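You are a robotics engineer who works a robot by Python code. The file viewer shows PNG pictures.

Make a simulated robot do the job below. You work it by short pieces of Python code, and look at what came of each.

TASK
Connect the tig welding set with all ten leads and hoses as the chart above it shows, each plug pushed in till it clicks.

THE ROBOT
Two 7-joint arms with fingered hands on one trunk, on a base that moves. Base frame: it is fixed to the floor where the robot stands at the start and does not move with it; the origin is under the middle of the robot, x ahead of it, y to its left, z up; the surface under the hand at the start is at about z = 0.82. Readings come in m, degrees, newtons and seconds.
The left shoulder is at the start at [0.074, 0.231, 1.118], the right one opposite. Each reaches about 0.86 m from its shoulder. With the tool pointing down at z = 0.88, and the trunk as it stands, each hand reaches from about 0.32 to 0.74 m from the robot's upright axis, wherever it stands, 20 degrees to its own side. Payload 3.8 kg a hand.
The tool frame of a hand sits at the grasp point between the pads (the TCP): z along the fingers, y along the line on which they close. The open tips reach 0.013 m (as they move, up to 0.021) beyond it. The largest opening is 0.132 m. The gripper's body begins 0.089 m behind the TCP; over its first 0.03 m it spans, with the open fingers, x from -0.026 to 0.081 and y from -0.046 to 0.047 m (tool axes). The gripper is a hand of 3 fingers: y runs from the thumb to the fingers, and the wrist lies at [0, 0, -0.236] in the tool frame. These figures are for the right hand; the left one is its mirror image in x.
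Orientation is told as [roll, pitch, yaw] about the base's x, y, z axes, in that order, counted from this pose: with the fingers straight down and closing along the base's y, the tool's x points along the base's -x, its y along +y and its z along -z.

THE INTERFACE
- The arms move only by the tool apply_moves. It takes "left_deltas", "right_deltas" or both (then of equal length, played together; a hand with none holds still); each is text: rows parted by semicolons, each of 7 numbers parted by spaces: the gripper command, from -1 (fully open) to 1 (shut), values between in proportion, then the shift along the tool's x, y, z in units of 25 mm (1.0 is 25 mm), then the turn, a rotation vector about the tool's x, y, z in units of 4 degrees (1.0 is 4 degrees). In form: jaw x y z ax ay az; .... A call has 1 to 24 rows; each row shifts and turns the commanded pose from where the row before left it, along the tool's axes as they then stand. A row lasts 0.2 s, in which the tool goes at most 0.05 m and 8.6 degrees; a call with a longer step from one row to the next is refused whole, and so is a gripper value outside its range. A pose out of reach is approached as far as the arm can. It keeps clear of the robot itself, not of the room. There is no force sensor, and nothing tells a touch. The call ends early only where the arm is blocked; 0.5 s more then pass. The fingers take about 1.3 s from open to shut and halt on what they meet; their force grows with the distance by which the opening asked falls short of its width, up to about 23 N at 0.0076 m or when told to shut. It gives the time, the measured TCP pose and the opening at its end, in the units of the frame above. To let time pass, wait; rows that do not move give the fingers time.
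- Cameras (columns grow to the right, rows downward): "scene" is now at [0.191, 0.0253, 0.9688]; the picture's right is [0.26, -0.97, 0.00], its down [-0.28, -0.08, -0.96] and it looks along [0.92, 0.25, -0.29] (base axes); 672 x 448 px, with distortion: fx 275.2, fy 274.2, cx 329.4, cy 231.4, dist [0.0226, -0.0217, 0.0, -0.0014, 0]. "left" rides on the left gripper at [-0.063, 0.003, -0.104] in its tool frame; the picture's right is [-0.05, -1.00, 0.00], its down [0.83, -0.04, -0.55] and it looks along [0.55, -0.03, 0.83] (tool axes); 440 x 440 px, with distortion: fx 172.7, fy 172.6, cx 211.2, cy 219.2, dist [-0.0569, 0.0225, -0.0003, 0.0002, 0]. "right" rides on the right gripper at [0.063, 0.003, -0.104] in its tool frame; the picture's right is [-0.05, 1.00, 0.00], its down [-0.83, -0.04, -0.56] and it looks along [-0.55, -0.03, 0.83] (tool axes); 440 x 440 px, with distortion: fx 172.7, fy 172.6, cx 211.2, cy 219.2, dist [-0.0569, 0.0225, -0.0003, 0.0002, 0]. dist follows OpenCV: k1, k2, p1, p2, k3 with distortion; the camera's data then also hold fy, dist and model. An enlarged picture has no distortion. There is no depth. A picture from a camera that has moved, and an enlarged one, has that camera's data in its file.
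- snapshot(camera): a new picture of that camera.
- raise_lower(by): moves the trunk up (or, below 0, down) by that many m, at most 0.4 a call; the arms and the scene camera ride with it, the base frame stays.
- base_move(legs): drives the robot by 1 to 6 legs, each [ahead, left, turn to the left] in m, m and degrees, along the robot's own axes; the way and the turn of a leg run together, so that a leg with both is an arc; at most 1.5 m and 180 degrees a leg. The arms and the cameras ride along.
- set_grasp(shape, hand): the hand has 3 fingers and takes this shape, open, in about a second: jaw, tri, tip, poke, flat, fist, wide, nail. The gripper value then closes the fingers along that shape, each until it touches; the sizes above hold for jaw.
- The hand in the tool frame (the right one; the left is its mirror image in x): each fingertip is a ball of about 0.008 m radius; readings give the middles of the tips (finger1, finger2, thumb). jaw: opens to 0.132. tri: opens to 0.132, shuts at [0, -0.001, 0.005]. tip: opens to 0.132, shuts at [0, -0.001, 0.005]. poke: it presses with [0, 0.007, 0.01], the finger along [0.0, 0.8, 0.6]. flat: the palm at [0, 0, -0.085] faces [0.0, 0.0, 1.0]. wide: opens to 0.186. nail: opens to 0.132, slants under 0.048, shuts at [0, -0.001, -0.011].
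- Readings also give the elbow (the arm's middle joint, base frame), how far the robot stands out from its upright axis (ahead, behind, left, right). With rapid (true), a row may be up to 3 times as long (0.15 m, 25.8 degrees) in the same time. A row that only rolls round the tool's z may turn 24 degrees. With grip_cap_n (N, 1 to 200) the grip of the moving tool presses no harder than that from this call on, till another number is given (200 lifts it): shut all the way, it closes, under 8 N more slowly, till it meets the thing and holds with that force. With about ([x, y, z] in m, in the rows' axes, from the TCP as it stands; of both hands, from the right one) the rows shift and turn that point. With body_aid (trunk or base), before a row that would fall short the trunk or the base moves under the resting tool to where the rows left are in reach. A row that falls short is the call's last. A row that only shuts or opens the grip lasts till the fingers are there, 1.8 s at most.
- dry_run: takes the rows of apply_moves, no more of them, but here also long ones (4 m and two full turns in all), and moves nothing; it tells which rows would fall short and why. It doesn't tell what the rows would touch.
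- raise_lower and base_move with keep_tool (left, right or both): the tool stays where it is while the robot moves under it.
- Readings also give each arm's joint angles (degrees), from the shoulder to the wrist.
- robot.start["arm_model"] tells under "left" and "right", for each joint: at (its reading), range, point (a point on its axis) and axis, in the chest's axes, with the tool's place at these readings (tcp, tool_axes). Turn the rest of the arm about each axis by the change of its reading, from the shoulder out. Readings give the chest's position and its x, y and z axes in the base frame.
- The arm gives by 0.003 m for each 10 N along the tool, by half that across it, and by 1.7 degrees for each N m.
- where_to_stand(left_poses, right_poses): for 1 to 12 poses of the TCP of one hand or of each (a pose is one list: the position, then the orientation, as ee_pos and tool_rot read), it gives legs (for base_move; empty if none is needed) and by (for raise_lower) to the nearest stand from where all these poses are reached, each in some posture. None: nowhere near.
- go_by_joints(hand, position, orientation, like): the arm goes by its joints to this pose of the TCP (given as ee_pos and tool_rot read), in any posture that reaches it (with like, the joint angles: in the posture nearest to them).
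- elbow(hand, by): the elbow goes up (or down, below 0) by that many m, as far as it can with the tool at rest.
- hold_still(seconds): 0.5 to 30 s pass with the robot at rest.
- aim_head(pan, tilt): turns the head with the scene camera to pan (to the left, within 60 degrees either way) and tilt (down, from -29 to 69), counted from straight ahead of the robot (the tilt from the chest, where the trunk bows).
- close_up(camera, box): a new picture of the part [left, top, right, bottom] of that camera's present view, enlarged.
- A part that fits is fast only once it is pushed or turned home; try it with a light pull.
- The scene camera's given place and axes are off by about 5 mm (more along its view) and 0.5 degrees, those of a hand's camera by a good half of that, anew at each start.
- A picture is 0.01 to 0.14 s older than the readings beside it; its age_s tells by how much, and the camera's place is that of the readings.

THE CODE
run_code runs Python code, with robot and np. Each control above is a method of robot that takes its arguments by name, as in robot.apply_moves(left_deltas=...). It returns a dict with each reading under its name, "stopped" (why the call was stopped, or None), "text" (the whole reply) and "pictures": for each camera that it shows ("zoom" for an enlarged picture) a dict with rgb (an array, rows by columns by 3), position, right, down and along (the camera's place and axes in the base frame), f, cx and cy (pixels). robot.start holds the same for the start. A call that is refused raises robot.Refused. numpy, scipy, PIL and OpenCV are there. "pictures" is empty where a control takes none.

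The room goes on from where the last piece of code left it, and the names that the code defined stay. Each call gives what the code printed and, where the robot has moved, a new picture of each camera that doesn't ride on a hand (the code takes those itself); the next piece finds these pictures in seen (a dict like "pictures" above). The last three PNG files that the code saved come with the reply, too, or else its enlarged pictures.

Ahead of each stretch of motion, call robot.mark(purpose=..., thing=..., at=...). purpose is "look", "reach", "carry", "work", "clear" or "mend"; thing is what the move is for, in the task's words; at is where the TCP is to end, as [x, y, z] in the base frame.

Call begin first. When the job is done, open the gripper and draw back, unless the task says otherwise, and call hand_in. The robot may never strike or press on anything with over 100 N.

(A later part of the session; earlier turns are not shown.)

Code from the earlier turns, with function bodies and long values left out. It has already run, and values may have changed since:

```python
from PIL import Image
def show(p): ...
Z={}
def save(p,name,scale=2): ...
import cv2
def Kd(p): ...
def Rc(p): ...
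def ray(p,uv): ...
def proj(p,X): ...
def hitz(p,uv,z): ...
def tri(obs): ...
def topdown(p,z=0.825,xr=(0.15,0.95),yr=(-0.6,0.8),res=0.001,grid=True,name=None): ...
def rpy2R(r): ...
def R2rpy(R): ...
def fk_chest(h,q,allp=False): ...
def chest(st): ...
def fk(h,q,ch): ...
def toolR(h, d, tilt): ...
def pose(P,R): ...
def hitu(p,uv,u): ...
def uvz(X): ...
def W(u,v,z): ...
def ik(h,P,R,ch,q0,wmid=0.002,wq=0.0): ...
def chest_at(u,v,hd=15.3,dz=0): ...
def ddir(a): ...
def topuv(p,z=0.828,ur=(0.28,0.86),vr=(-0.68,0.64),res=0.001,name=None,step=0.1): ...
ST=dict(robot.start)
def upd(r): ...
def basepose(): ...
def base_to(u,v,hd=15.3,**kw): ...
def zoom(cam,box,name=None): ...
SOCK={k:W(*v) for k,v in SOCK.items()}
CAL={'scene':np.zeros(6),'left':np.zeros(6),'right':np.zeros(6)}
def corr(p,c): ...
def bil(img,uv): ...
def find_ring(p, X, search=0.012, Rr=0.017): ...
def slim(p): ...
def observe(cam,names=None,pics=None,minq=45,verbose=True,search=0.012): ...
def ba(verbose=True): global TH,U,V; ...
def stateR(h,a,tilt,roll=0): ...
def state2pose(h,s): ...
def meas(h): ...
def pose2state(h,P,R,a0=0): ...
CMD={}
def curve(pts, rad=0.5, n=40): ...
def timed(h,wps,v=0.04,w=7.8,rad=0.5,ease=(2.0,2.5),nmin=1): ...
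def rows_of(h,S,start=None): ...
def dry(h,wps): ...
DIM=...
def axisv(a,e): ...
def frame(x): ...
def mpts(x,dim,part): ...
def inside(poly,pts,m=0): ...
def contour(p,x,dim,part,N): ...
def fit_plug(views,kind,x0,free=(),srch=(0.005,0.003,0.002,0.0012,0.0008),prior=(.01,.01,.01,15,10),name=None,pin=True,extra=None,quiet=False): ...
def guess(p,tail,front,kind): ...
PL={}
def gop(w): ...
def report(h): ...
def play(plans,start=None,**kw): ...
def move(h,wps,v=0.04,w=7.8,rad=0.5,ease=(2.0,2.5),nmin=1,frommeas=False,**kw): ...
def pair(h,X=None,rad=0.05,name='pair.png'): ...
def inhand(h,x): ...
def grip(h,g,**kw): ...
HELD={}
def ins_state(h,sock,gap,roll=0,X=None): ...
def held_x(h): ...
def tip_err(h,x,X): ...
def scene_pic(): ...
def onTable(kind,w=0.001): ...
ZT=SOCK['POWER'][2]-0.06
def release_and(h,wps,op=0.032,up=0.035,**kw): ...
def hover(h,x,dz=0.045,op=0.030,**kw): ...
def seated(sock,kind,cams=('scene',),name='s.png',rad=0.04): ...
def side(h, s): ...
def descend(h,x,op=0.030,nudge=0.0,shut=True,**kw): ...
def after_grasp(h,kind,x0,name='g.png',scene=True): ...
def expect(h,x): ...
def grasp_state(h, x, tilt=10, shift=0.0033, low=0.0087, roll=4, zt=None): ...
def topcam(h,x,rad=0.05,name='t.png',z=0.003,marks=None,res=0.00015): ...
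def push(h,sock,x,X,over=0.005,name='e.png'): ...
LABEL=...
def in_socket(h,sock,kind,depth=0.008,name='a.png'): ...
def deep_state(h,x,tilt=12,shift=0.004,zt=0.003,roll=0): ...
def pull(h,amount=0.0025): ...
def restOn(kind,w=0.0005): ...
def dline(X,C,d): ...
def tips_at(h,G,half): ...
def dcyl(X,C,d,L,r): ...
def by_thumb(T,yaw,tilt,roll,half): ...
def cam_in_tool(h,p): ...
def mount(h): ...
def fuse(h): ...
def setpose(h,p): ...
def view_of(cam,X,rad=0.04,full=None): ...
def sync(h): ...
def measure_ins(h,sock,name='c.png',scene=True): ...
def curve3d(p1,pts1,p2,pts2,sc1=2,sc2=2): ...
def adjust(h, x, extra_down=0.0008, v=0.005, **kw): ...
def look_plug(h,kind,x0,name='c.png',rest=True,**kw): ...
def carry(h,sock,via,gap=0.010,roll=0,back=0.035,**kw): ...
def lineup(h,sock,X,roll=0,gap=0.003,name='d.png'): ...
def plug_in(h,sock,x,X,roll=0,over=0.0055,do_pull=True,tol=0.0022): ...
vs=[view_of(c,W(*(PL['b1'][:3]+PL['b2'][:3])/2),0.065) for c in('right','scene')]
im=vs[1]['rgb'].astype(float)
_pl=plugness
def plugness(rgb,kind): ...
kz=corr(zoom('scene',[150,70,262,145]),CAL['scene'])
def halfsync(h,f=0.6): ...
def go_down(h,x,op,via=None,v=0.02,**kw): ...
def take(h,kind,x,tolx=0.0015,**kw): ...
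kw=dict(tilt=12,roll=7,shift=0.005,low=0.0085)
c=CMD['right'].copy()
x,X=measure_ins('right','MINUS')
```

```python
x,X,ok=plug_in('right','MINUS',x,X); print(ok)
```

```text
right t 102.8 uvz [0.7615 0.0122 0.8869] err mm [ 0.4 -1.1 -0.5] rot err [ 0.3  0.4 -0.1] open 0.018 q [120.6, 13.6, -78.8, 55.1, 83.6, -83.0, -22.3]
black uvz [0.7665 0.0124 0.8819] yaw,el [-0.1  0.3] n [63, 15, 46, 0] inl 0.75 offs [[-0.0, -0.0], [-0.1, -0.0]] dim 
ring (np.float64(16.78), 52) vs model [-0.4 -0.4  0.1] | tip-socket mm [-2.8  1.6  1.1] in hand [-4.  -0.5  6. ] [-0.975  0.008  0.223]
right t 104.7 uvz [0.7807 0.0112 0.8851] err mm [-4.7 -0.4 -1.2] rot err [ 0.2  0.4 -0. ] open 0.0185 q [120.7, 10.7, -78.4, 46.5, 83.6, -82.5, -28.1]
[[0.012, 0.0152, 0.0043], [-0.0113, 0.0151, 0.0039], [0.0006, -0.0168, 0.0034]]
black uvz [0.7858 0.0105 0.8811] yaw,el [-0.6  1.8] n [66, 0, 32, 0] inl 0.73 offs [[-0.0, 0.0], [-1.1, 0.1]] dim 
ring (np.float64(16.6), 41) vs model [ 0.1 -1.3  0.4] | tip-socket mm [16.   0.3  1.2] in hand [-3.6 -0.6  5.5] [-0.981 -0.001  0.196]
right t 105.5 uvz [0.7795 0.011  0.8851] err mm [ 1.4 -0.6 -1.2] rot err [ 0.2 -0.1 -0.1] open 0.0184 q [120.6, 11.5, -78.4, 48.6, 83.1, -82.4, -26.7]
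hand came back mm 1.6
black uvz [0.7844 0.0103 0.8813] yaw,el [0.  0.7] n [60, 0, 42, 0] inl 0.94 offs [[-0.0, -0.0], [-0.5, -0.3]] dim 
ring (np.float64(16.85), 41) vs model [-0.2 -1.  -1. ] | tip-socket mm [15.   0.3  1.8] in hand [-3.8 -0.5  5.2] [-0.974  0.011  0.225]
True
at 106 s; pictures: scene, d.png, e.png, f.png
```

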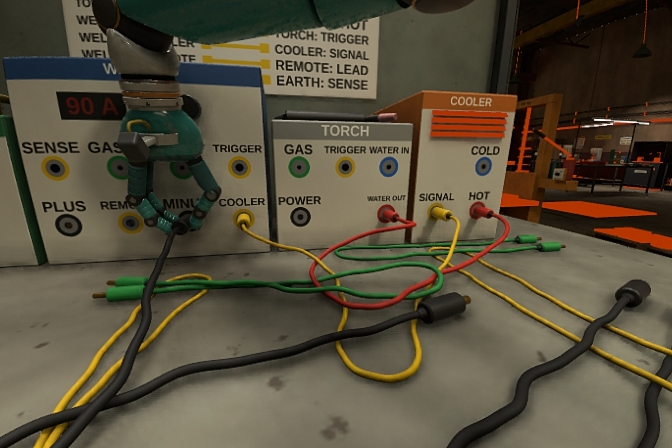

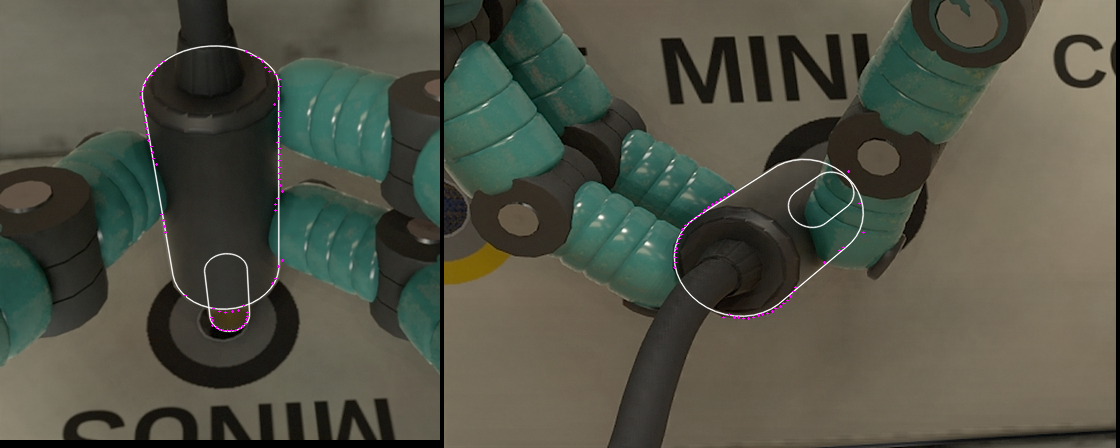

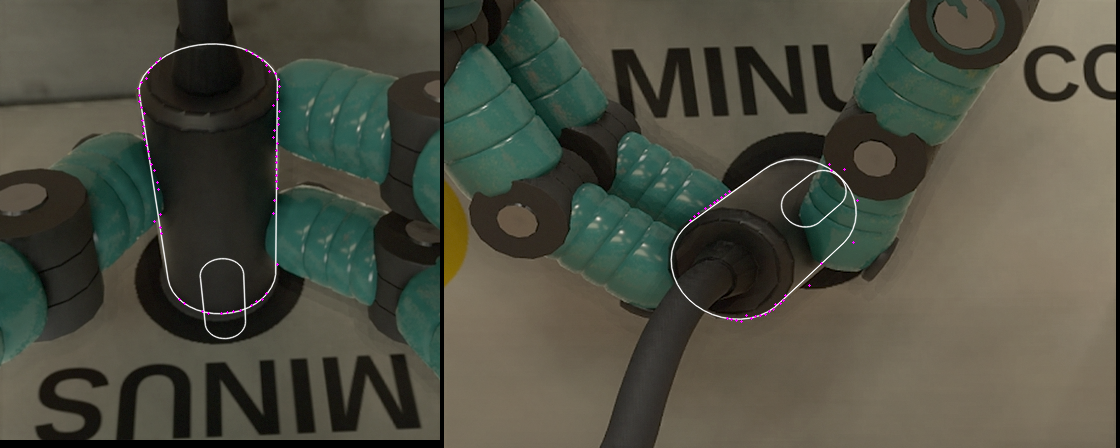

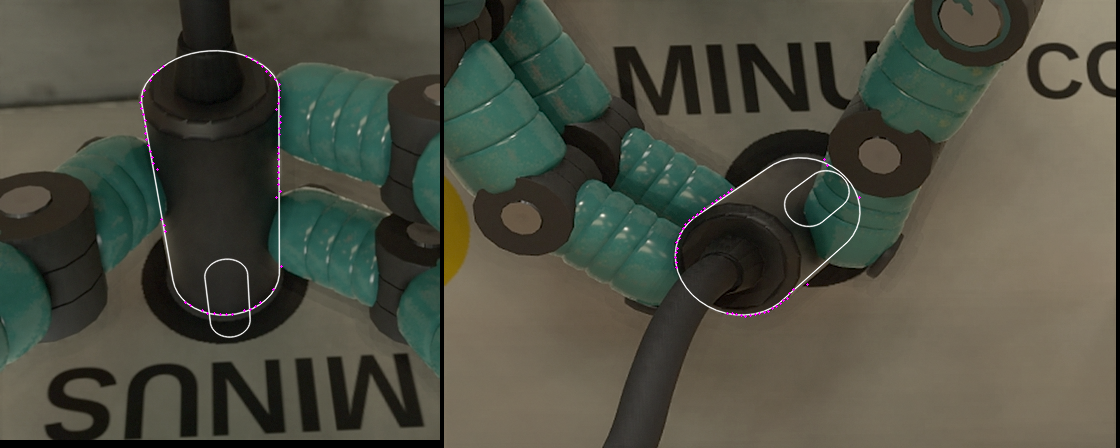

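```python
def find_plug(kind,tail,front,name='a.png',el=2):
    s=scene_pic(); g=guess(s,tail,front,kind)
    x,_=fit_plug([view_of('scene',W(*g[:3]),0.055)],kind,g,name=name,extra=restOn(kind),prior=(.01,.01,.01,15,el)); return x
PL['b1']=find_plug('black',(426,312),(460,303))
kw=dict(tilt=12,roll=3,shift=0.005,low=0.0085)
H=hover('right',PL['b1'],dz=0.04,op=0.032,**kw)
robot.mark(purpose="reach",thing="second black plug",at=W(*grasp_state('right',PL['b1'],**kw)[:3]).tolist())
r=release_and('right',[[0.66,-0.10,0.935,-30,12,0,gop(0.034)],H],op=0.036,rad=0.8,up=0.04)
PL['b1']=look_plug('right','black',PL['b1'],name='b.png')
topcam('right',PL['b1'],z=0.008,rad=0.06,res=0.00018,marks=(grasp_state('right',PL['b1'],**kw),0.030))
seated('MINUS','black',name=None)
```

```text
black uvz [ 0.5762 -0.2747  0.832 ] yaw,el [-73.    1.3] n [46, 21] inl 0.73 offs [[-0.1, -0.6]] dim 
right t 109.5 uvz [ 0.5748 -0.2708  0.8738] err mm [ 0.6 -1.7 -2.6] rot err [ 0.3 -0.  -0.1] open 0.0325 q [112.3, 64.2, -80.7, 129.6, 87.8, -91.4, 72.9]
black uvz [ 0.5809 -0.2783  0.8318] yaw,el [-74.8   0.4] n [54, 22, 45, 7] inl 0.84 offs [[0.0, 0.0], [-0.4, 0.3]] dim 
in tool [-0.2  1.  42.8] [-0.981 -0.029  0.194]
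MINUS gap mm 0.1 ring 51
at 110 s; pictures: scene, a.png, b.png, t.png
```

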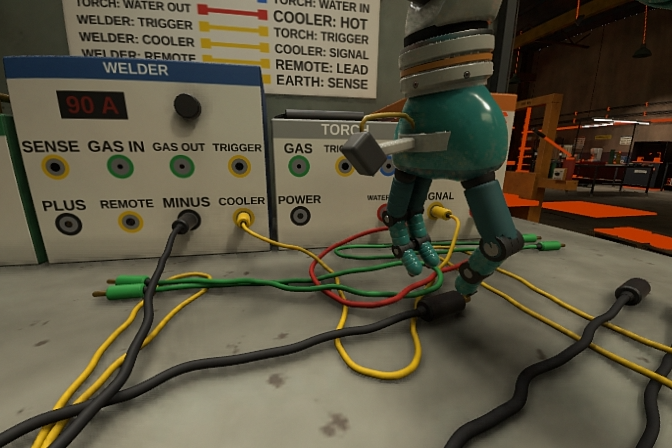

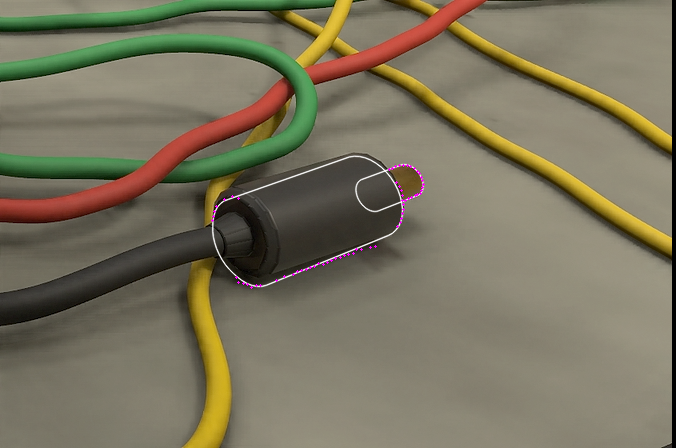

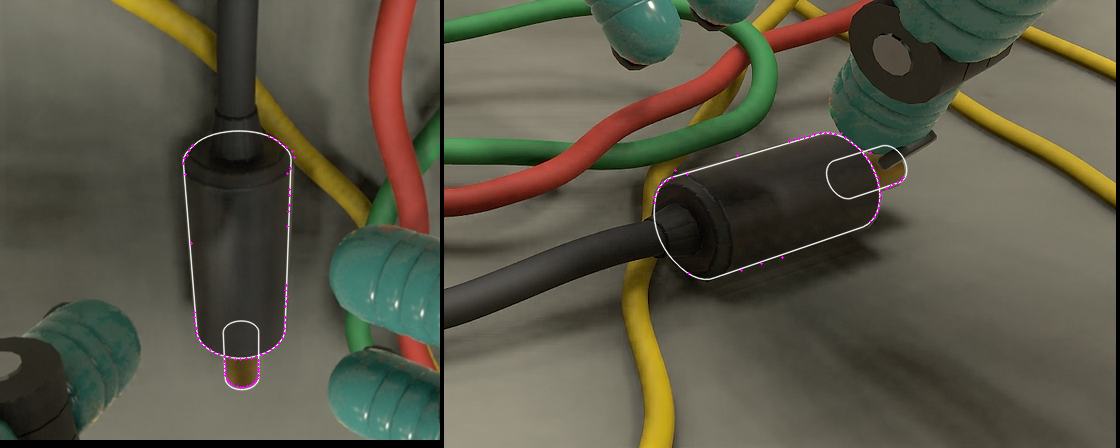

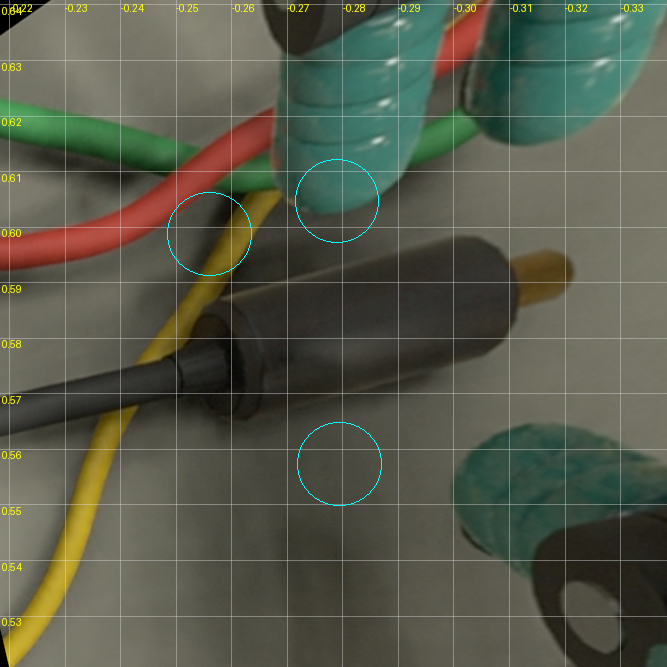

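```python
kw=dict(tilt=11,roll=11,shift=0.003,low=0.009)
go_down('right',PL['b1'],0.027,**kw)
x,ok=take('right','black',PL['b1'],tolx=0.002,**kw)
```

```text
right t 111.0 uvz [ 0.5772 -0.2729  0.8391] err mm [-1.8  1.8  1.2] rot err [ 0.2  0.  -0. ] open 0.0288 q [107.0, 65.7, -83.0, 135.3, 74.3, -87.4, 80.2]
black uvz [ 0.5799 -0.2769  0.833 ] yaw,el [-74.2  -2.1] n [63, 16, 51, 9] inl 0.86 offs [[0.0, 0.0], [-0.1, 0.2]] dim 
in tool [-2.2  0.7  6.9] [-0.974  0.004  0.226]
to go (tool mm) [0.7 0.7 1.3] [0.7 0.2 0.1]
right t 112.3 uvz [ 0.5781 -0.2724  0.8376] err mm [-1.7  1.6  1.2] rot err [-0.3 -0.  -0.2] open 0.0185 q [107.1, 65.1, -83.3, 135.2, 73.7, -87.9, 80.2]
[[0.0119, 0.0182, 0.0056], [-0.012, 0.0157, 0.0056], [0.0001, -0.0164, 0.003]]
black uvz [ 0.5803 -0.2767  0.8322] yaw,el [-75.7  -0.2] n [63, 16, 47, 0] inl 0.86 offs [[-0.0, -0.0], [0.0, 0.2]] dim 
in hand [-3.2  0.5  6.3] [-0.98  -0.025  0.198]
at 112 s; pictures: scene, c.png, g.png
```

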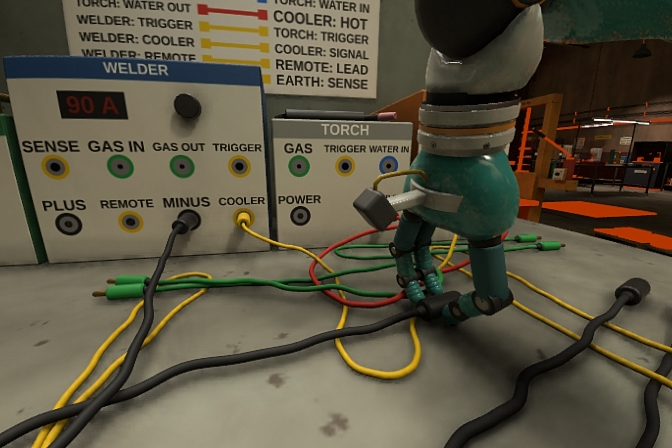

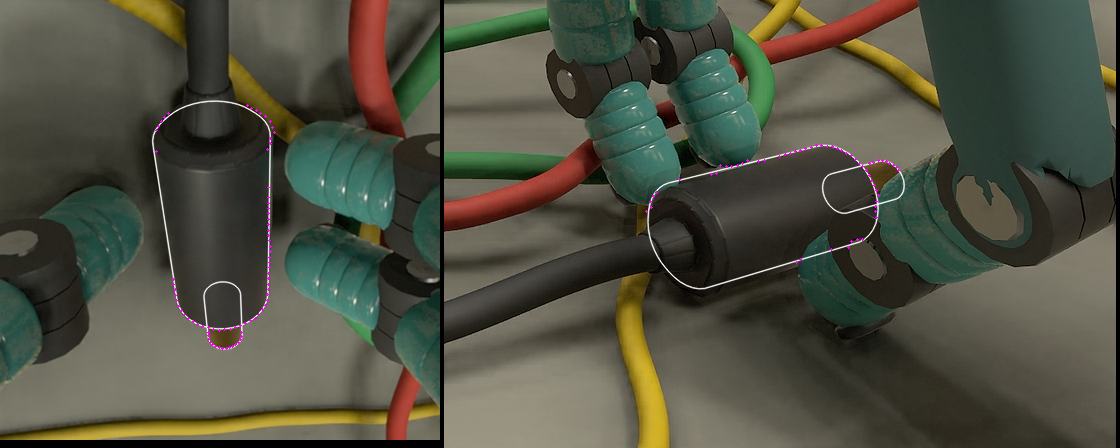

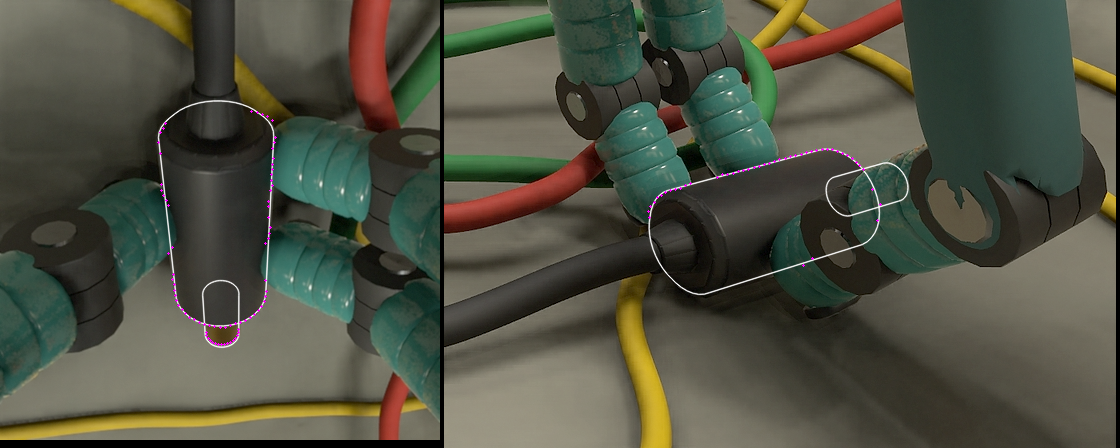

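```python
def deliver(h,sock,via,roll=0,v=0.035,rad=0.6,back=0.035,over=0.0055,**kw):
    robot.mark(purpose="carry",thing="%s plug to %s"%(HELD[h][0],LABEL[sock]),at=W(*ins_state(h,sock,0,roll)[:3]).tolist())
    carry(h,sock,via,roll=roll,v=v,rad=rad,back=back,**kw); print(ST[h+'_fingertips'])
    if ST[h+'_opening']<0.004: print('LOST'); return None,None,False
    x,X=measure_ins(h,sock); e=tip_err(h,x,X)
    if np.abs(e[1:]).max()>0.007 or abs(x[3])>8 or abs(x[4])>6: print('FAR OFF'); return x,X,False
    return plug_in(h,sock,x,X,roll=roll,over=over)
halfsync('right'); c=CMD['right'].copy()
x,X,ok=deliver('right','POWER',[c+[-0.005,0,0.065,0,0,-5],[0.66,-0.18,0.915,-20,12,0]]); print(ok)
```

```text
right t 115.8 uvz [ 0.7563 -0.1598  0.8862] err mm [ 1.   0.  -0.3] rot err [0.1 0.2 0.1] open 0.0181 q [113.7, 43.8, -78.3, 86.2, 85.2, -82.5, -24.3]
[[0.0132, 0.0173, 0.0044], [-0.012, 0.0157, 0.0056], [-0.0008, -0.0152, 0.0033]]
black uvz [ 0.7601 -0.158   0.8799] yaw,el [-0.   0.7] n [73, 17, 58, 0] inl 0.73 offs [[-0.0, -0.0], [-0.1, -0.4]] dim 
ring (np.float64(16.57), 59) vs model [ 0.6 -0.3  0.1] | tip-socket mm [-10.2   1.5  -0.6] in hand [-3.1  0.8  6.8] [-0.983 -0.026  0.183]
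right t 116.8 uvz [ 0.7635 -0.1594  0.8859] err mm [ 1.   1.9 -1.7] rot err [ 0.3 -0.1 -0. ] open 0.0181 q [114.7, 43.5, -79.3, 83.9, 86.6, -81.9, -26.1]
black uvz [ 0.7669 -0.159   0.8805] yaw,el [-0.3 -0.6] n [70, 16, 45, 0] inl 0.79 offs [[0.0, -0.0], [0.2, -0.3]] dim 
ring (np.float64(16.58), 53) vs model [ 0.5  0.1 -1.1] | tip-socket mm [-3.2 -0.1  0.4] in hand [-2.9  0.7  6.5] [-0.98  -0.029  0.197]
right t 118.7 uvz [ 0.7818 -0.16    0.8867] err mm [-5.4  1.2 -0.5] rot err [0.2 0.3 0. ] open 0.0182 q [114.6, 41.1, -79.0, 77.2, 87.1, -82.1, -30.6]
[[0.0132, 0.0173, 0.0044], [-0.012, 0.0157, 0.0056], [-0.0008, -0.0152, 0.0033]]
black uvz [ 0.7854 -0.1603  0.8803] yaw,el [-3.1 -1.4] n [57, 0, 65, 0] inl 0.69 offs [[-0.0, -0.0], [-0.2, -0.1]] dim 
ring (np.float64(16.54), 39) vs model [ 0.2 -0.6 -0.6] | tip-socket mm [15.5 -2.6 -0.9] in hand [-2.4 -0.1  6.7] [-0.976 -0.081  0.204]
right t 119.7 uvz [ 0.781  -0.1607  0.8866] err mm [ 2.3  0.6 -0.6] rot err [ 0.2 -0.3  0. ] open 0.0181 q [114.4, 41.7, -78.8, 78.8, 86.3, -81.8, -29.5]
hand came back mm 0.7
black uvz [ 0.7857 -0.1602  0.88  ] yaw,el [-3.  -1.7] n [56, 0, 64, 0] inl 0.68 offs [[0.0, 0.0], [0.0, 0.6]] dim 
ring (np.float64(16.59), 39) vs model [ 0.1 -0.3  0.1] | tip-socket mm [15.9 -2.7 -2.1] in hand [-3.3 -0.   7.6] [-0.973 -0.077  0.219]
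True
at 120 s; pictures: scene, d.png, e.png, f.png
```

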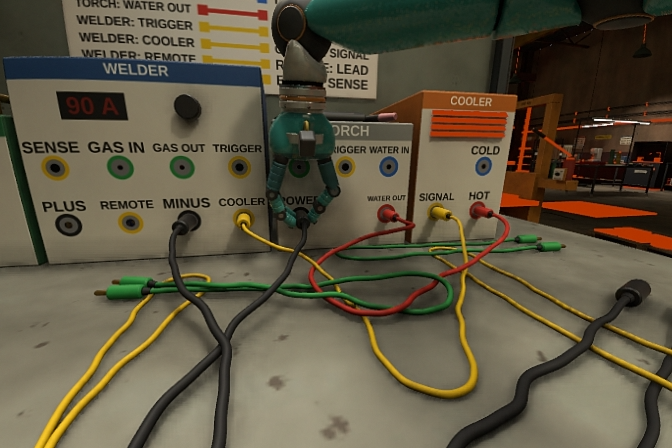

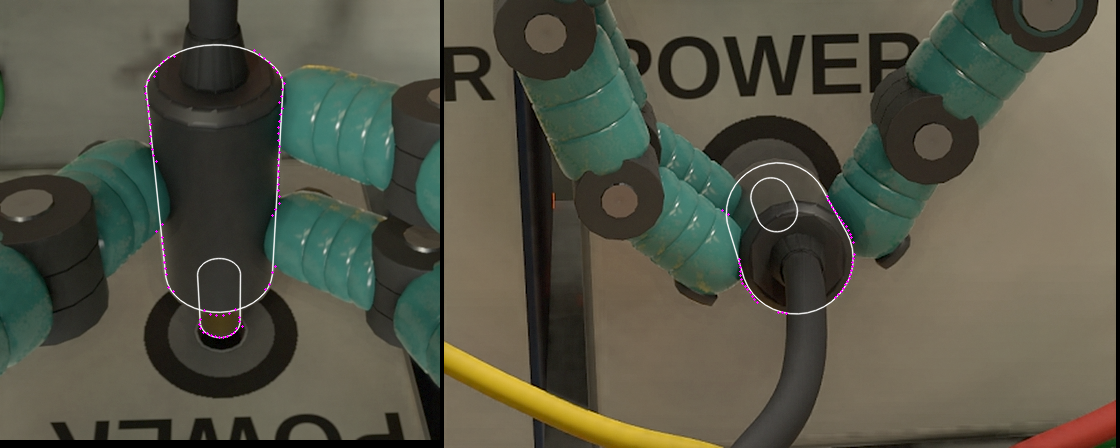

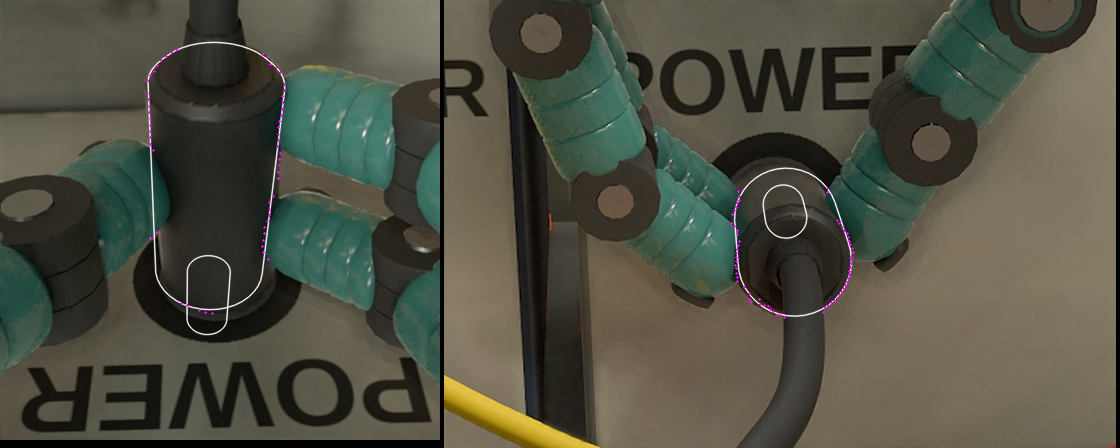

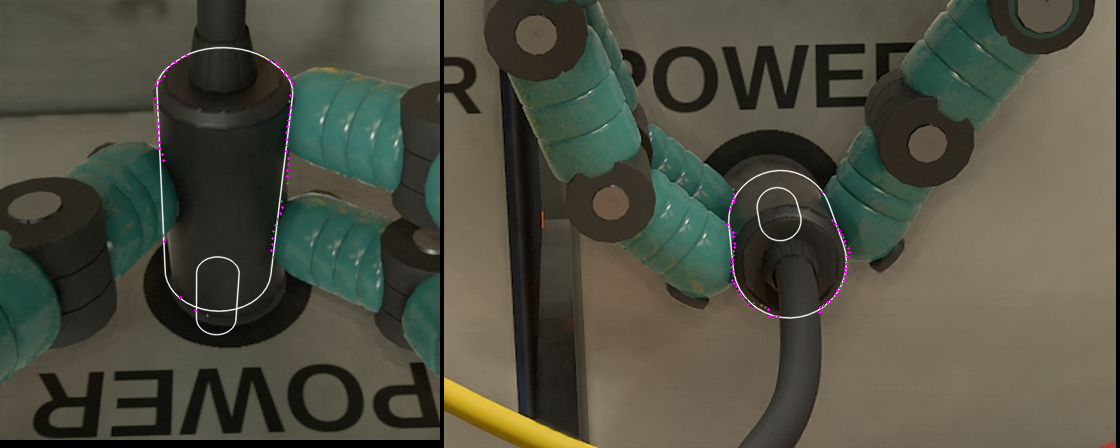

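```python
s=scene_pic(); Lf=corr(robot.snapshot(camera='left')['pictures']['left'],CAL['left'])
a=topuv(s,z=ZT+0.006); b=topuv(Lf,z=ZT+0.006)
I=Image.new('RGB',(a.width,a.height*2));I.paste(a,(0,0));I.paste(b,(0,a.height));I.save('m.png')
z=zoom('scene',[80,250,230,350]); save(np.clip(255*(z['rgb']/255.)**0.7,0,255).astype(np.uint8),'b.png',1.6); Z['gl']=corr(z,CAL['scene'])
```

```text
at 120 s; pictures: m.png, b.png
```

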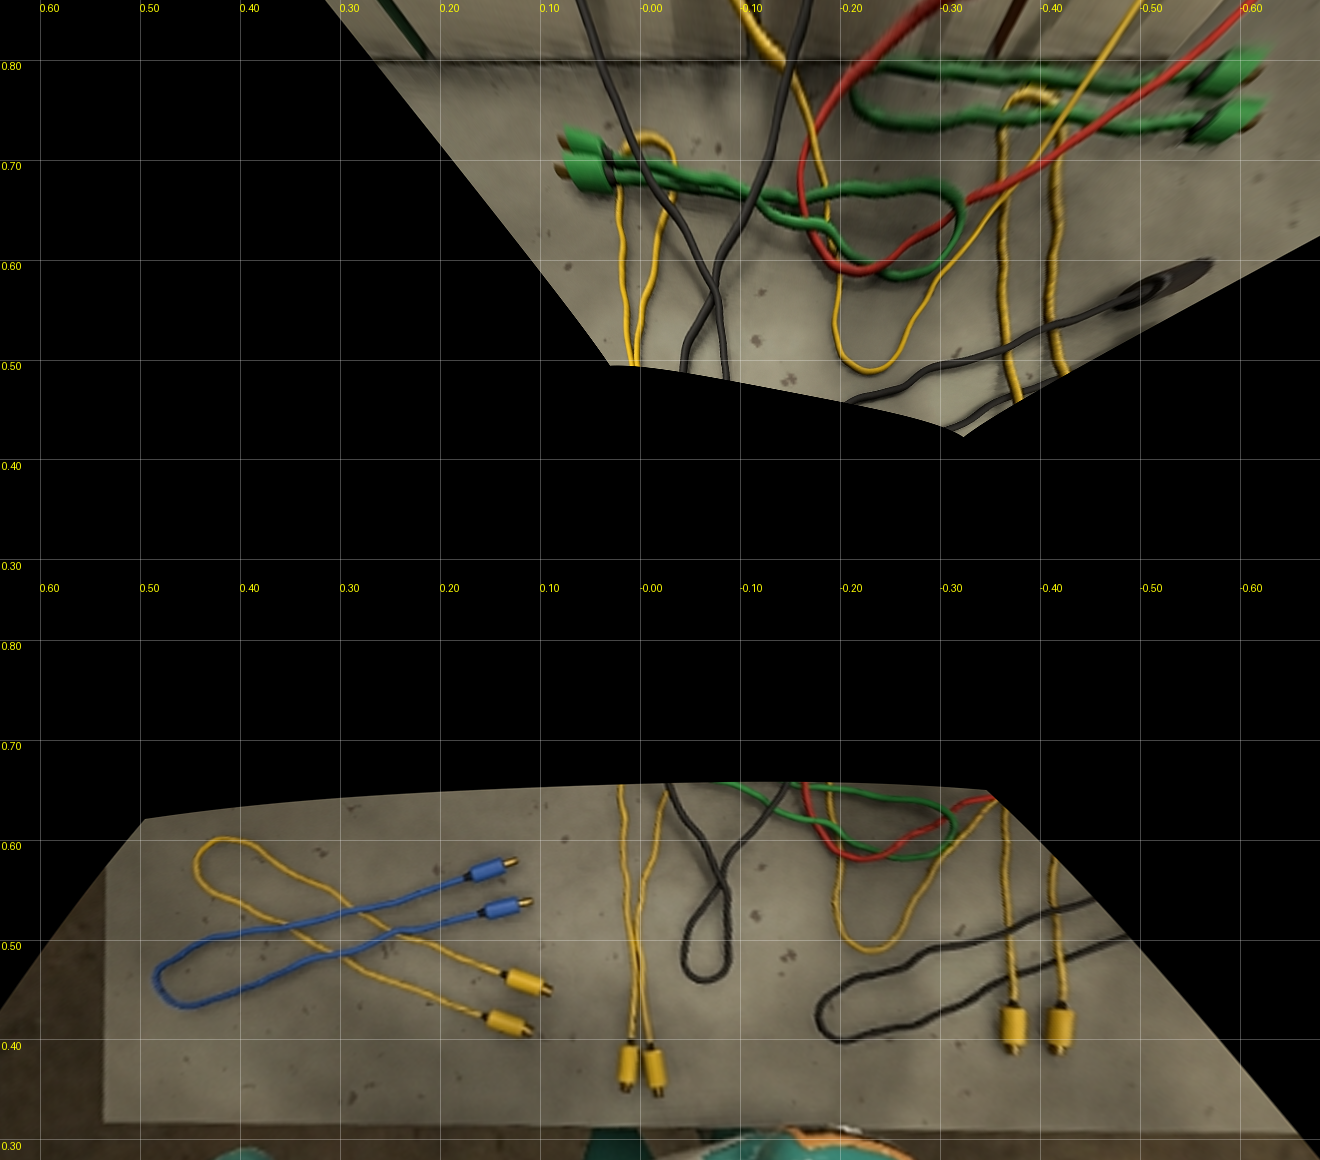

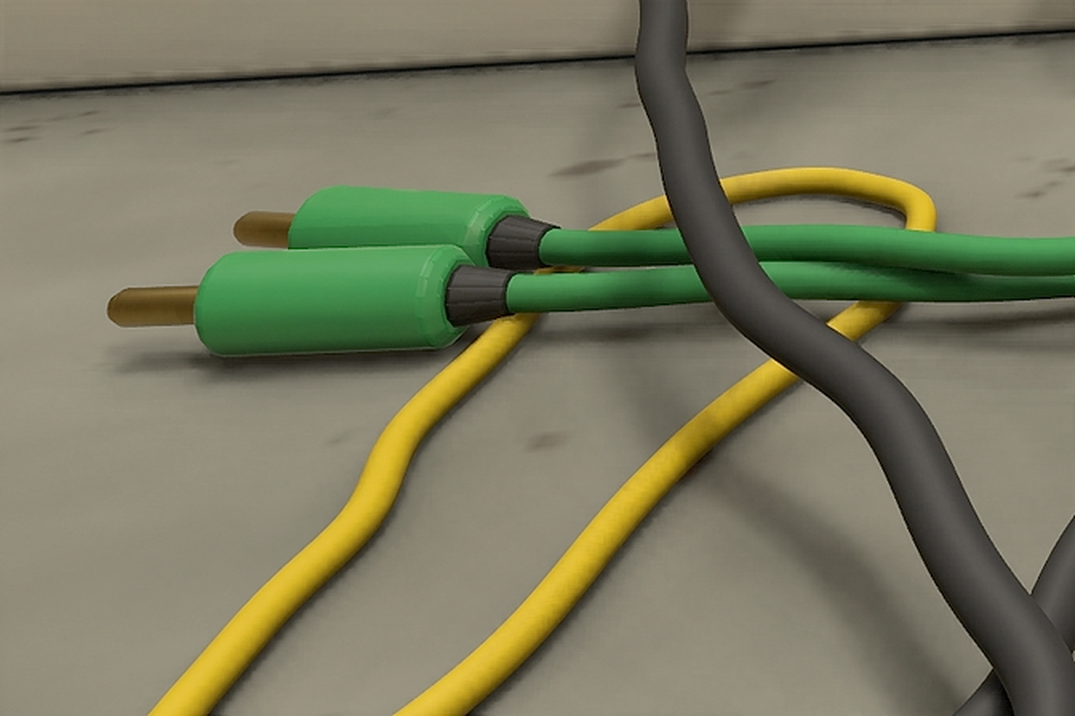

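```python
p=Z['gl']
g1=guess(p,(455/1.6,296/1.6),(203/1.6,303/1.6),'green'); g2=guess(p,(500/1.6,240/1.6),(295/1.6,228/1.6),'green'); print(g1,g2)
v1=[view_of('scene',W(*g1[:3]),0.05)]
PL['g1'],dm=fit_plug(v1,'green',g1,name='a.png',extra=restOn('green'),free=(0,1,2,3),prior=(.005,.005,.01,10,2))
H=hover('right',PL['g1'],dz=0.055,op=0.026,tilt=7,roll=0); H[1]+=0.012
print(H); dry('right',[[0.76,-0.16,0.93,0,12,0],H,np.array(H)-[0,0,0.055,0,0,0,0],[0.70,0.0,0.95,60,7,0],[0.75,-0.159,0.965,0,8,0],[0.79,-0.159,0.965,0,8,0]])
robot.mark(purpose="reach",thing="green hose plug",at=W(*grasp_state('right',PL['g1'])[:3]).tolist())
r=release_and('right',[[0.70,0.0,0.935,60,8,0,gop(0.03)],H],op=0.036,rad=0.8,up=0.045)
vs=[view_of(c,W(*(PL['g1'][:3]+g2[:3])/2),0.055) for c in('right','scene')]
PL['g1'],dm=fit_plug(vs,'green',PL['g1'],name='a.png',free=(0,1,2,3))
PL['g2'],dm=fit_plug(vs,'green',g2,name='b.png',free=(0,1,2,3))
topcam('right',PL['g1'],z=0.008,rad=0.06,res=0.00018,marks=(grasp_state('right',PL['g1'],tilt=7),0.022))
seated('POWER','black',name=None)
```

```text
[ 0.6799  0.0486  0.8289 82.9159  0.    ] [ 0.7041  0.0495  0.8289 72.3409  0.    ]
green uvz [0.6801 0.0474 0.8289] yaw,el [84.2 -0.1] n [68, 31] inl 1.0 offs [[0.1, 0.1]] dim [34.2  8.1 15.5  2.9]
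[np.float64(0.67972145340114), np.float64(0.055529335086826406), np.float64(0.8910750735741777), np.float64(84.17746529228015), np.float64(7.0), np.float64(0.0), 0.6060606060606061]
every row is in reach
right fingertips at the last pose, as now bent (base frame): [[0.786, 0.079, 0.958], [0.809, 0.085, 0.962], [0.806, 0.052, 0.962]]
right t 123.9 uvz [0.6805 0.0571 0.8908] err mm [ 0.8  1.6 -0.3] rot err [-0.2  0.1 -0.2] open 0.0266 q [119.5, 13.2, -73.7, 61.1, 93.3, -84.9, -101.5]
green uvz [0.6784 0.0449 0.8294] yaw,el [87.   1.3] n [96, 31, 46, 23] inl 1.0 offs [[-0.0, -0.0], [-0.6, -0.2]] dim [33.5  8.  14.4  2.8]
green uvz [0.7013 0.0447 0.8288] yaw,el [71.7 -0.2] n [95, 29, 38, 19] inl 0.99 offs [[-0.0, -0.0], [-0.9, -0.3]] dim [33.7  8.  14.4  2.8]
POWER gap mm 2.0 ring 52
at 124 s; pictures: scene, a.png, b.png, t.png
```

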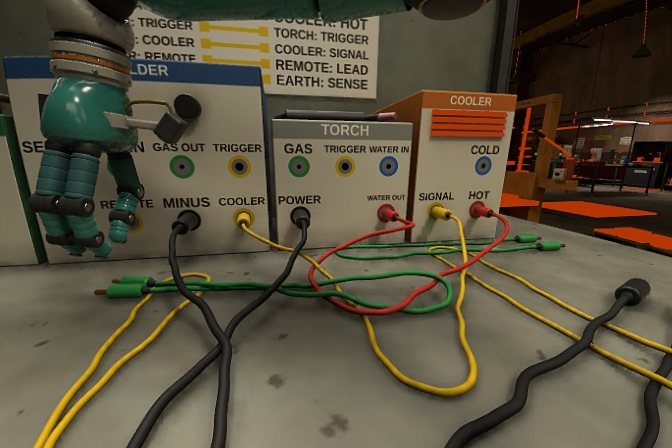

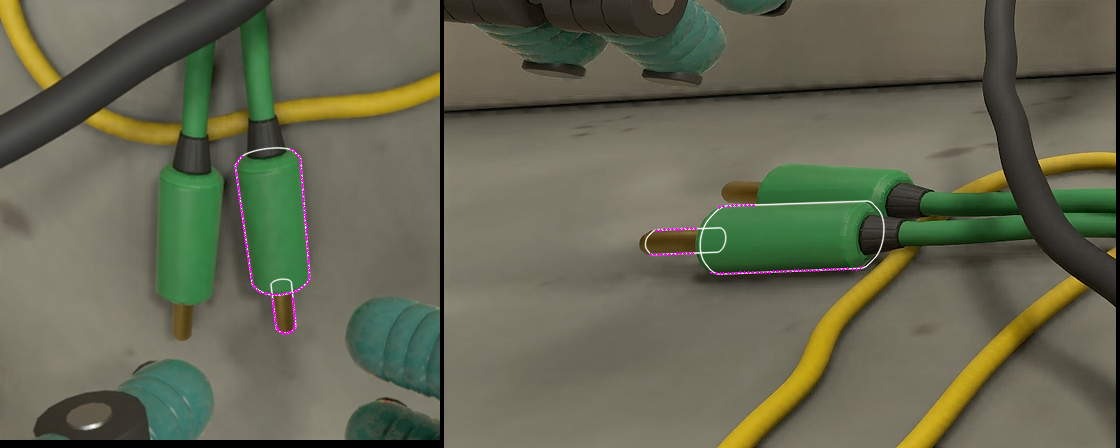

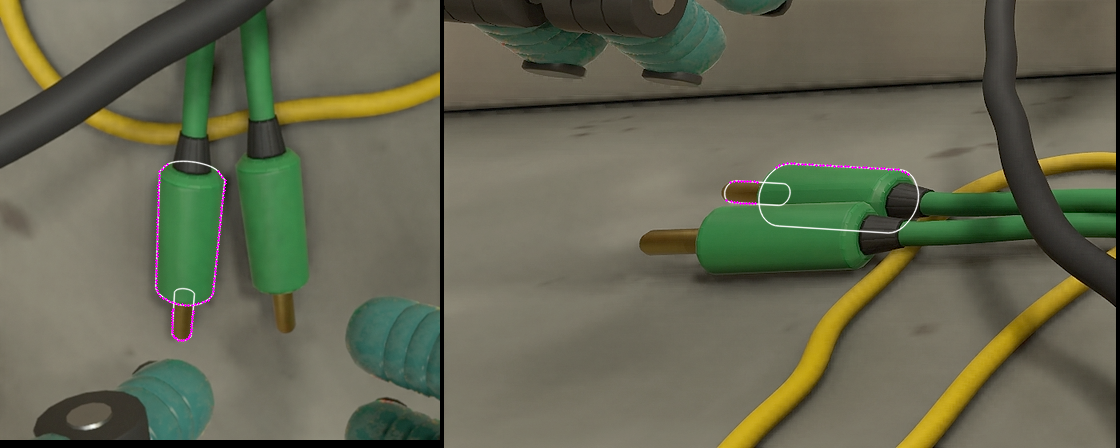

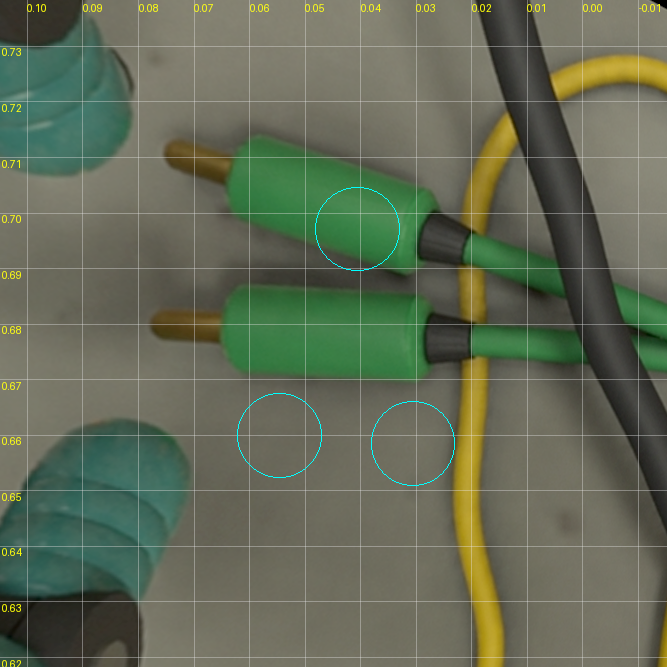

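```python
DIM['green']=[0.034,0.008,0.0145,0.0028]
print(observe('right',verbose=False).keys()); observe('scene',verbose=False); ba()
ZT=SOCK['POWER'][2]-0.06
vs=[view_of(c,W(0.69,0.046,0.829),0.055) for c in('right','scene')]
PL['g1'],_=fit_plug(vs,'green',PL['g1'],extra=restOn('green')); PL['g2'],_=fit_plug(vs,'green',PL['g2'],extra=restOn('green'))
C1,d1,s1,n1=frame(PL['g1']); half=0.021; yaw=PL['g1'][3]
def thumb_at(st,lat,hh): T=C1+d1*st-s1*lat; T[2]=ZT+hh; return T
A=by_thumb(thumb_at(0.027,0.014,0.0115),yaw,5,0,half); B=by_thumb(thumb_at(0.026,-0.007,0.011),yaw,5,0,half); Cc=by_thumb(thumb_at(0.024,0.005,0.011),yaw,5,0,half); D=by_thumb(thumb_at(0.012,0.004,0.011),yaw,6,0,half)
print(tips_at('right',B,half)[:,2]-ZT)
halfsync('right'); g=gop(0.026)
r=move('right',[list(A+[0,0,0.02,0,0,0])+[g],list(A)+[g]],v=0.016,ease=(1,3))
r=move('right',[list(B)+[g],list(Cc)+[g],list(D)+[g]],v=0.008,rad=0.3,ease=(1,1.5))
x0=PL['g1'].copy(); x0[0]-=0.008; x0[3]+=14
x=look_plug('right','green',x0,srch=(0.007,0.005,0.003,0.002,0.0012,0.0008))
```

```text
dict_keys(['LEAD', 'WORK'])
scene [-0.1 -1.4 -4.7] [ 0.2  -0.15 -0.12] sd [0.8 1.5 0.7]
left [ 0.  0. -0.] [ 0.  0. -0.] sd [2.5 2.5 3.5]
right [-0.5 -0.2  3.1] [-0.04 -0.24  0.16] sd [0.6 1.2 1.3]
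angle 16.21 u,z [0.8083 0.8805 0.9607] sd [0.5 1.7 1.7] rms mm 0.08
last views [[-0.    0.01  0.05 -0.01 -0.    0.  ]
 [-0.06  0.23 -0.14 -0.07 -0.02  0.01]
 [ 0.    0.01 -0.01 -0.    0.    0.  ]]
green uvz [0.6789 0.0443 0.8287] yaw,el [86.9  1.2] n [96, 31, 49, 27] inl 1.0 offs [[-0.0, -0.0], [-0.9, -0.2]] dim 
green uvz [0.7019 0.0439 0.8284] yaw,el [71.5 -0.3] n [95, 29, 42, 21] inl 0.99 offs [[-0.0, -0.0], [-1.0, -0.1]] dim 
[0.0089 0.0111 0.011 ]
right t 125.4 uvz [0.6748 0.0709 0.8368] err mm [ 1.5 -0.3  0.8] rot err [ 0.2 -0.  -0.2] open 0.0266 q [116.5, 7.7, -77.5, 56.1, 91.4, -81.5, -104.9]
right t 127.1 uvz [0.6633 0.0563 0.8364] err mm [ 0.7 -0.5  0.9] rot err [ 0.1 -0.  -0.1] open 0.0266 q [114.9, 12.3, -77.1, 64.9, 90.3, -80.8, -100.9]
green uvz [0.6695 0.0447 0.8283] yaw,el [94.6 -0.1] n [94, 26, 56, 0] inl 0.96 offs [[-0.0, -0.0], [-0.3, -0.3]] dim 
in tool [11.6 -7.5  6.8] [-0.985  0.136  0.106]
at 127 s; pictures: scene, c.png
```

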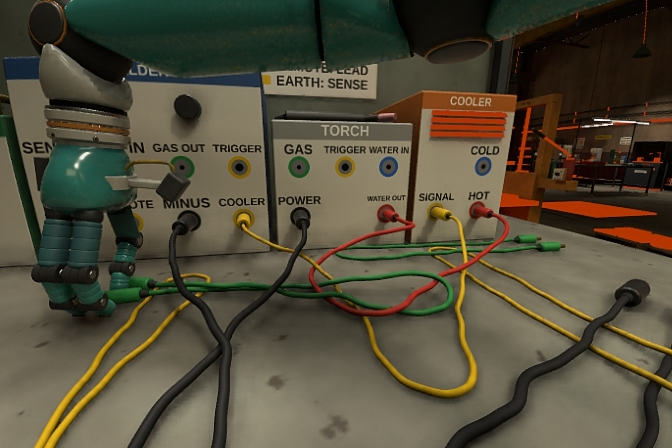

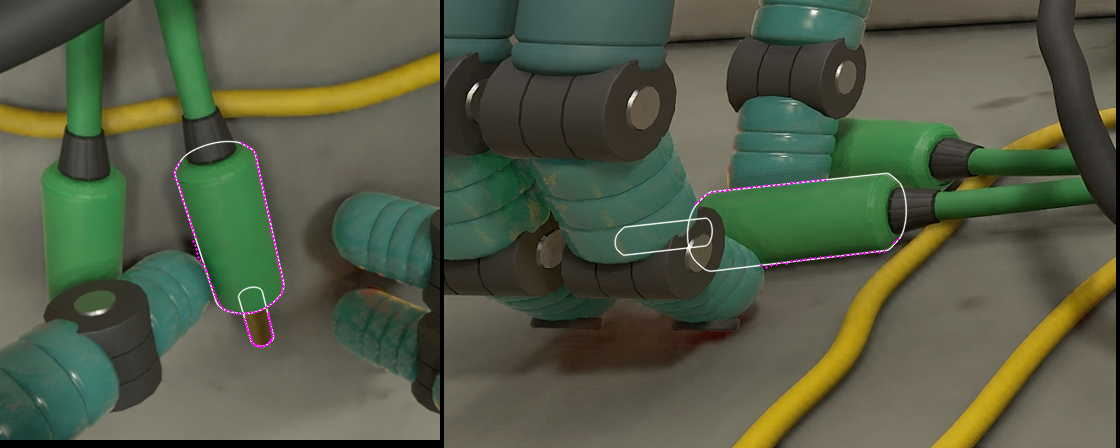

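```python
c=CMD['right'].copy()
r=move('right',[c+[-0.010,-0.002,0,0,0,0],c+[-0.0065,-0.006,0,2,0,0],c+[-0.0045,-0.0150,0,4,1,0]],v=0.006,rad=0.3,ease=(1,1.5))
x0=x.copy(); x0[0]-=0.008; x0[3]+=4
x=look_plug('right','green',x0,srch=(0.006,0.004,0.003,0.002,0.0012,0.0008))
topcam('right',x,z=0.003,rad=0.05,marks=(grasp_state('right',x,tilt=7,roll=1),0.018))
```

```text
right t 128.6 uvz [0.6592 0.0422 0.8362] err mm [1.1 0.4 0.7] rot err [ 0.2  0.3 -0.3] open 0.0266 q [114.4, 16.1, -77.7, 70.0, 91.4, -79.5, -103.5]
green uvz [0.6645 0.0451 0.8284] yaw,el [96.2  0.9] n [89, 23, 32, 2] inl 0.92 offs [[-0.0, -0.0], [-0.2, -0.4]] dim 
in tool [-1.8 -5.8  8.4] [-0.989  0.097  0.109]
at 129 s; pictures: scene, c.png, t.png
```

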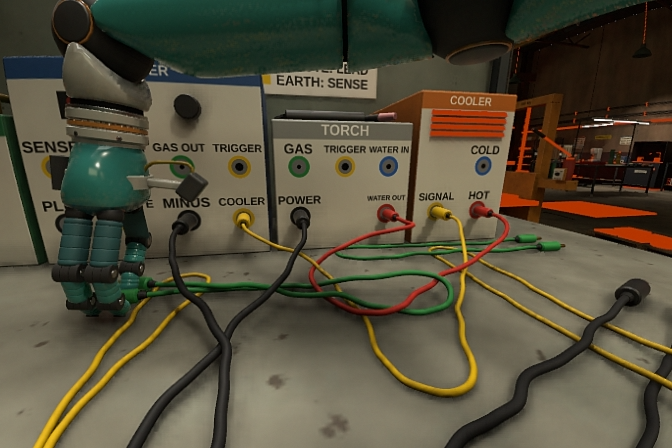

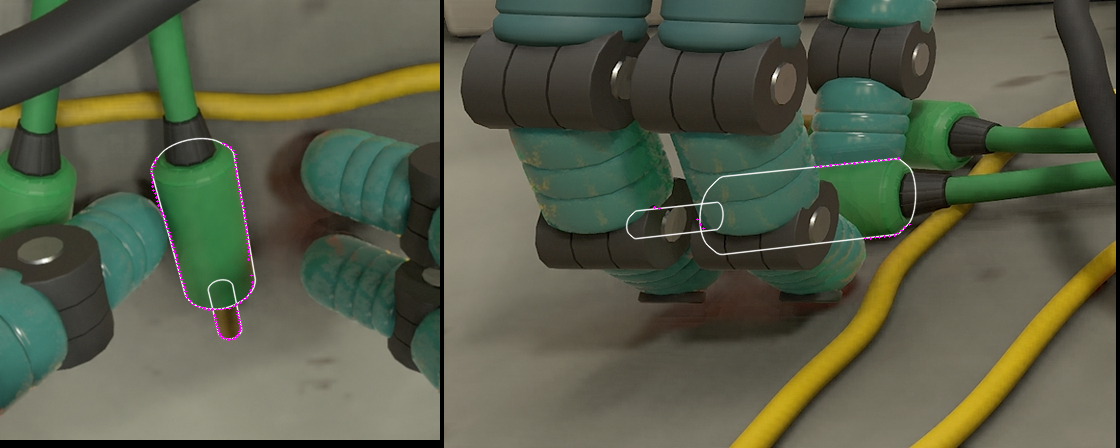

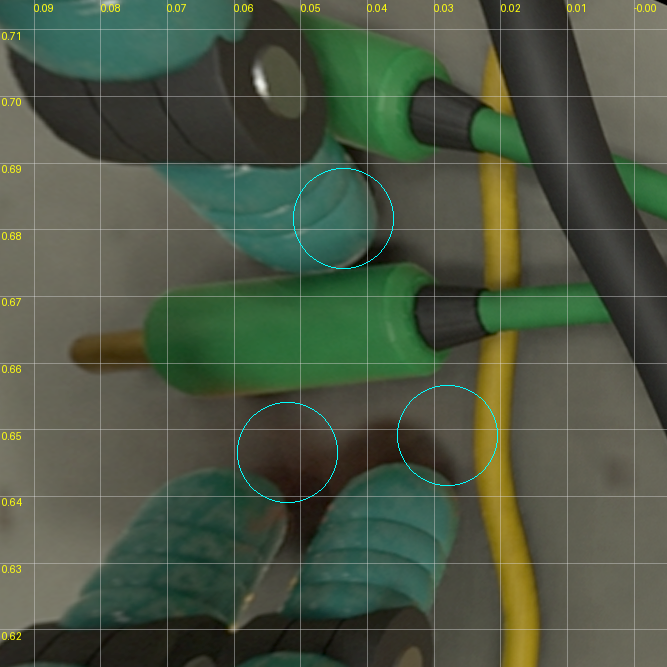

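```python
c=CMD['right']+[0.003,-0.0008,-0.0018,1,0,0]
S=timed('right',[list(c)+[gop(0.019)]],v=0.003,ease=(1,1))
r=play({'right':np.r_[S,[np.r_[c,1.0]]]})
x=after_grasp('right','green',expect('right',x))
```

```text
right t 130.1 uvz [0.6604 0.0407 0.8355] err mm [-0.7 -0.3  1.8] rot err [ 0.2  0.3 -0.1] open 0.017 q [114.2, 16.1, -77.6, 69.5, 91.4, -79.6, -105.3]
[[0.0119, 0.0137, 0.0038], [-0.0111, 0.0132, 0.0044], [0.0, -0.0124, 0.0018]]
green uvz [0.6594 0.0446 0.8284] yaw,el [92.9 -0.2] n [51, 22, 21, 13] inl 0.79 offs [[0.0, -0.0], [-0.0, -0.5]] dim 
in hand [-3.   0.4  7.2] [-0.991  0.018  0.129]
at 130 s; pictures: scene, g.png
```

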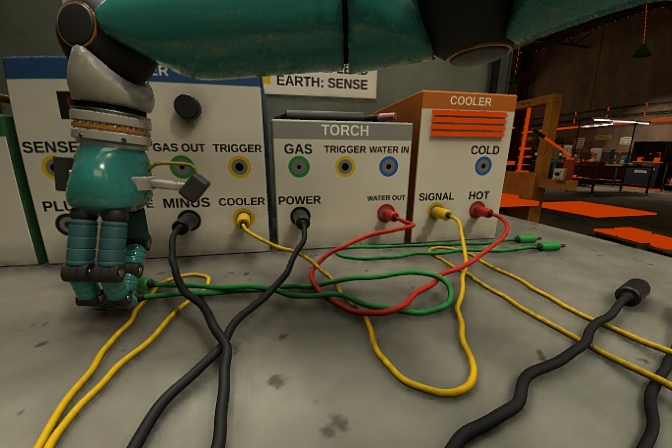

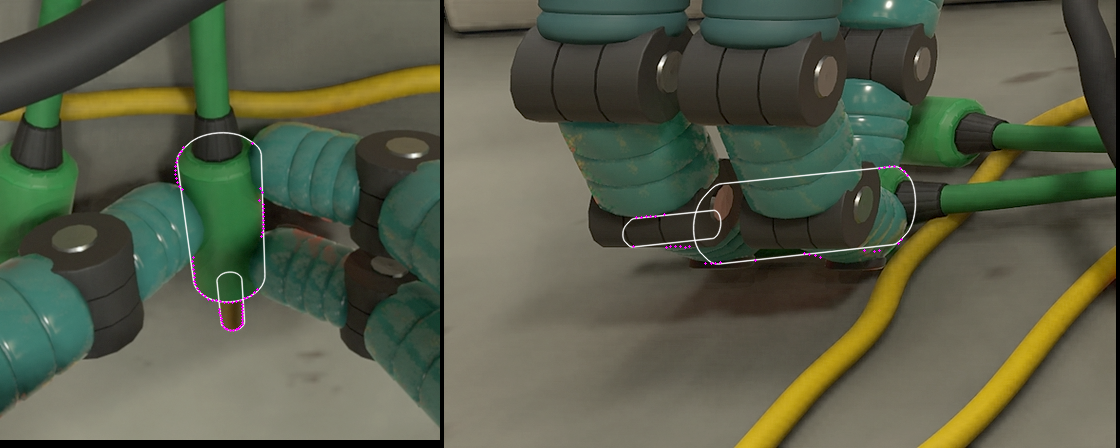

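```python
halfsync('right'); c=CMD['right'].copy()
robot.mark(purpose="carry",thing="green plug to TORCH: GAS",at=W(*ins_state('right','GAS',0)[:3]).tolist())
r=carry('right','GAS',[c+[0,-0.005,0.06,-10,0,0],[0.68,-0.05,0.965,35,7.4,0]],v=0.022,w=6,rad=0.7)
print(ST['right_fingertips'])
x,X=measure_ins('right','GAS')
```

```text
right t 134.5 uvz [ 0.7614 -0.1623  0.9672] err mm [-1.6 -1.4 -0.3] rot err [ 0.3 -0.2  0.3] open 0.0001 q [121.1, 43.1, -75.7, 77.1, 94.3, -90.9, -29.2]
[[0.0113, 0.0017, 0.0029], [-0.0123, 0.0012, 0.0048], [0.0001, -0.0027, 0.0016]]
green uvz [ 0.7656 -0.1636  0.9611] yaw,el [-1.   2.4] n [3, 0, 13, 0] inl 0.75 offs [[-0.0, -0.0], [0.1, -0.3]] dim 
ring (np.float64(16.64), 40) vs model [0.1 0.2 0.3] | tip-socket mm [-11.4  -3.7   1.4] in hand [-2.8 -1.3  6.8] [-0.996 -0.003  0.09 ]
at 135 s; pictures: scene, c.png
```

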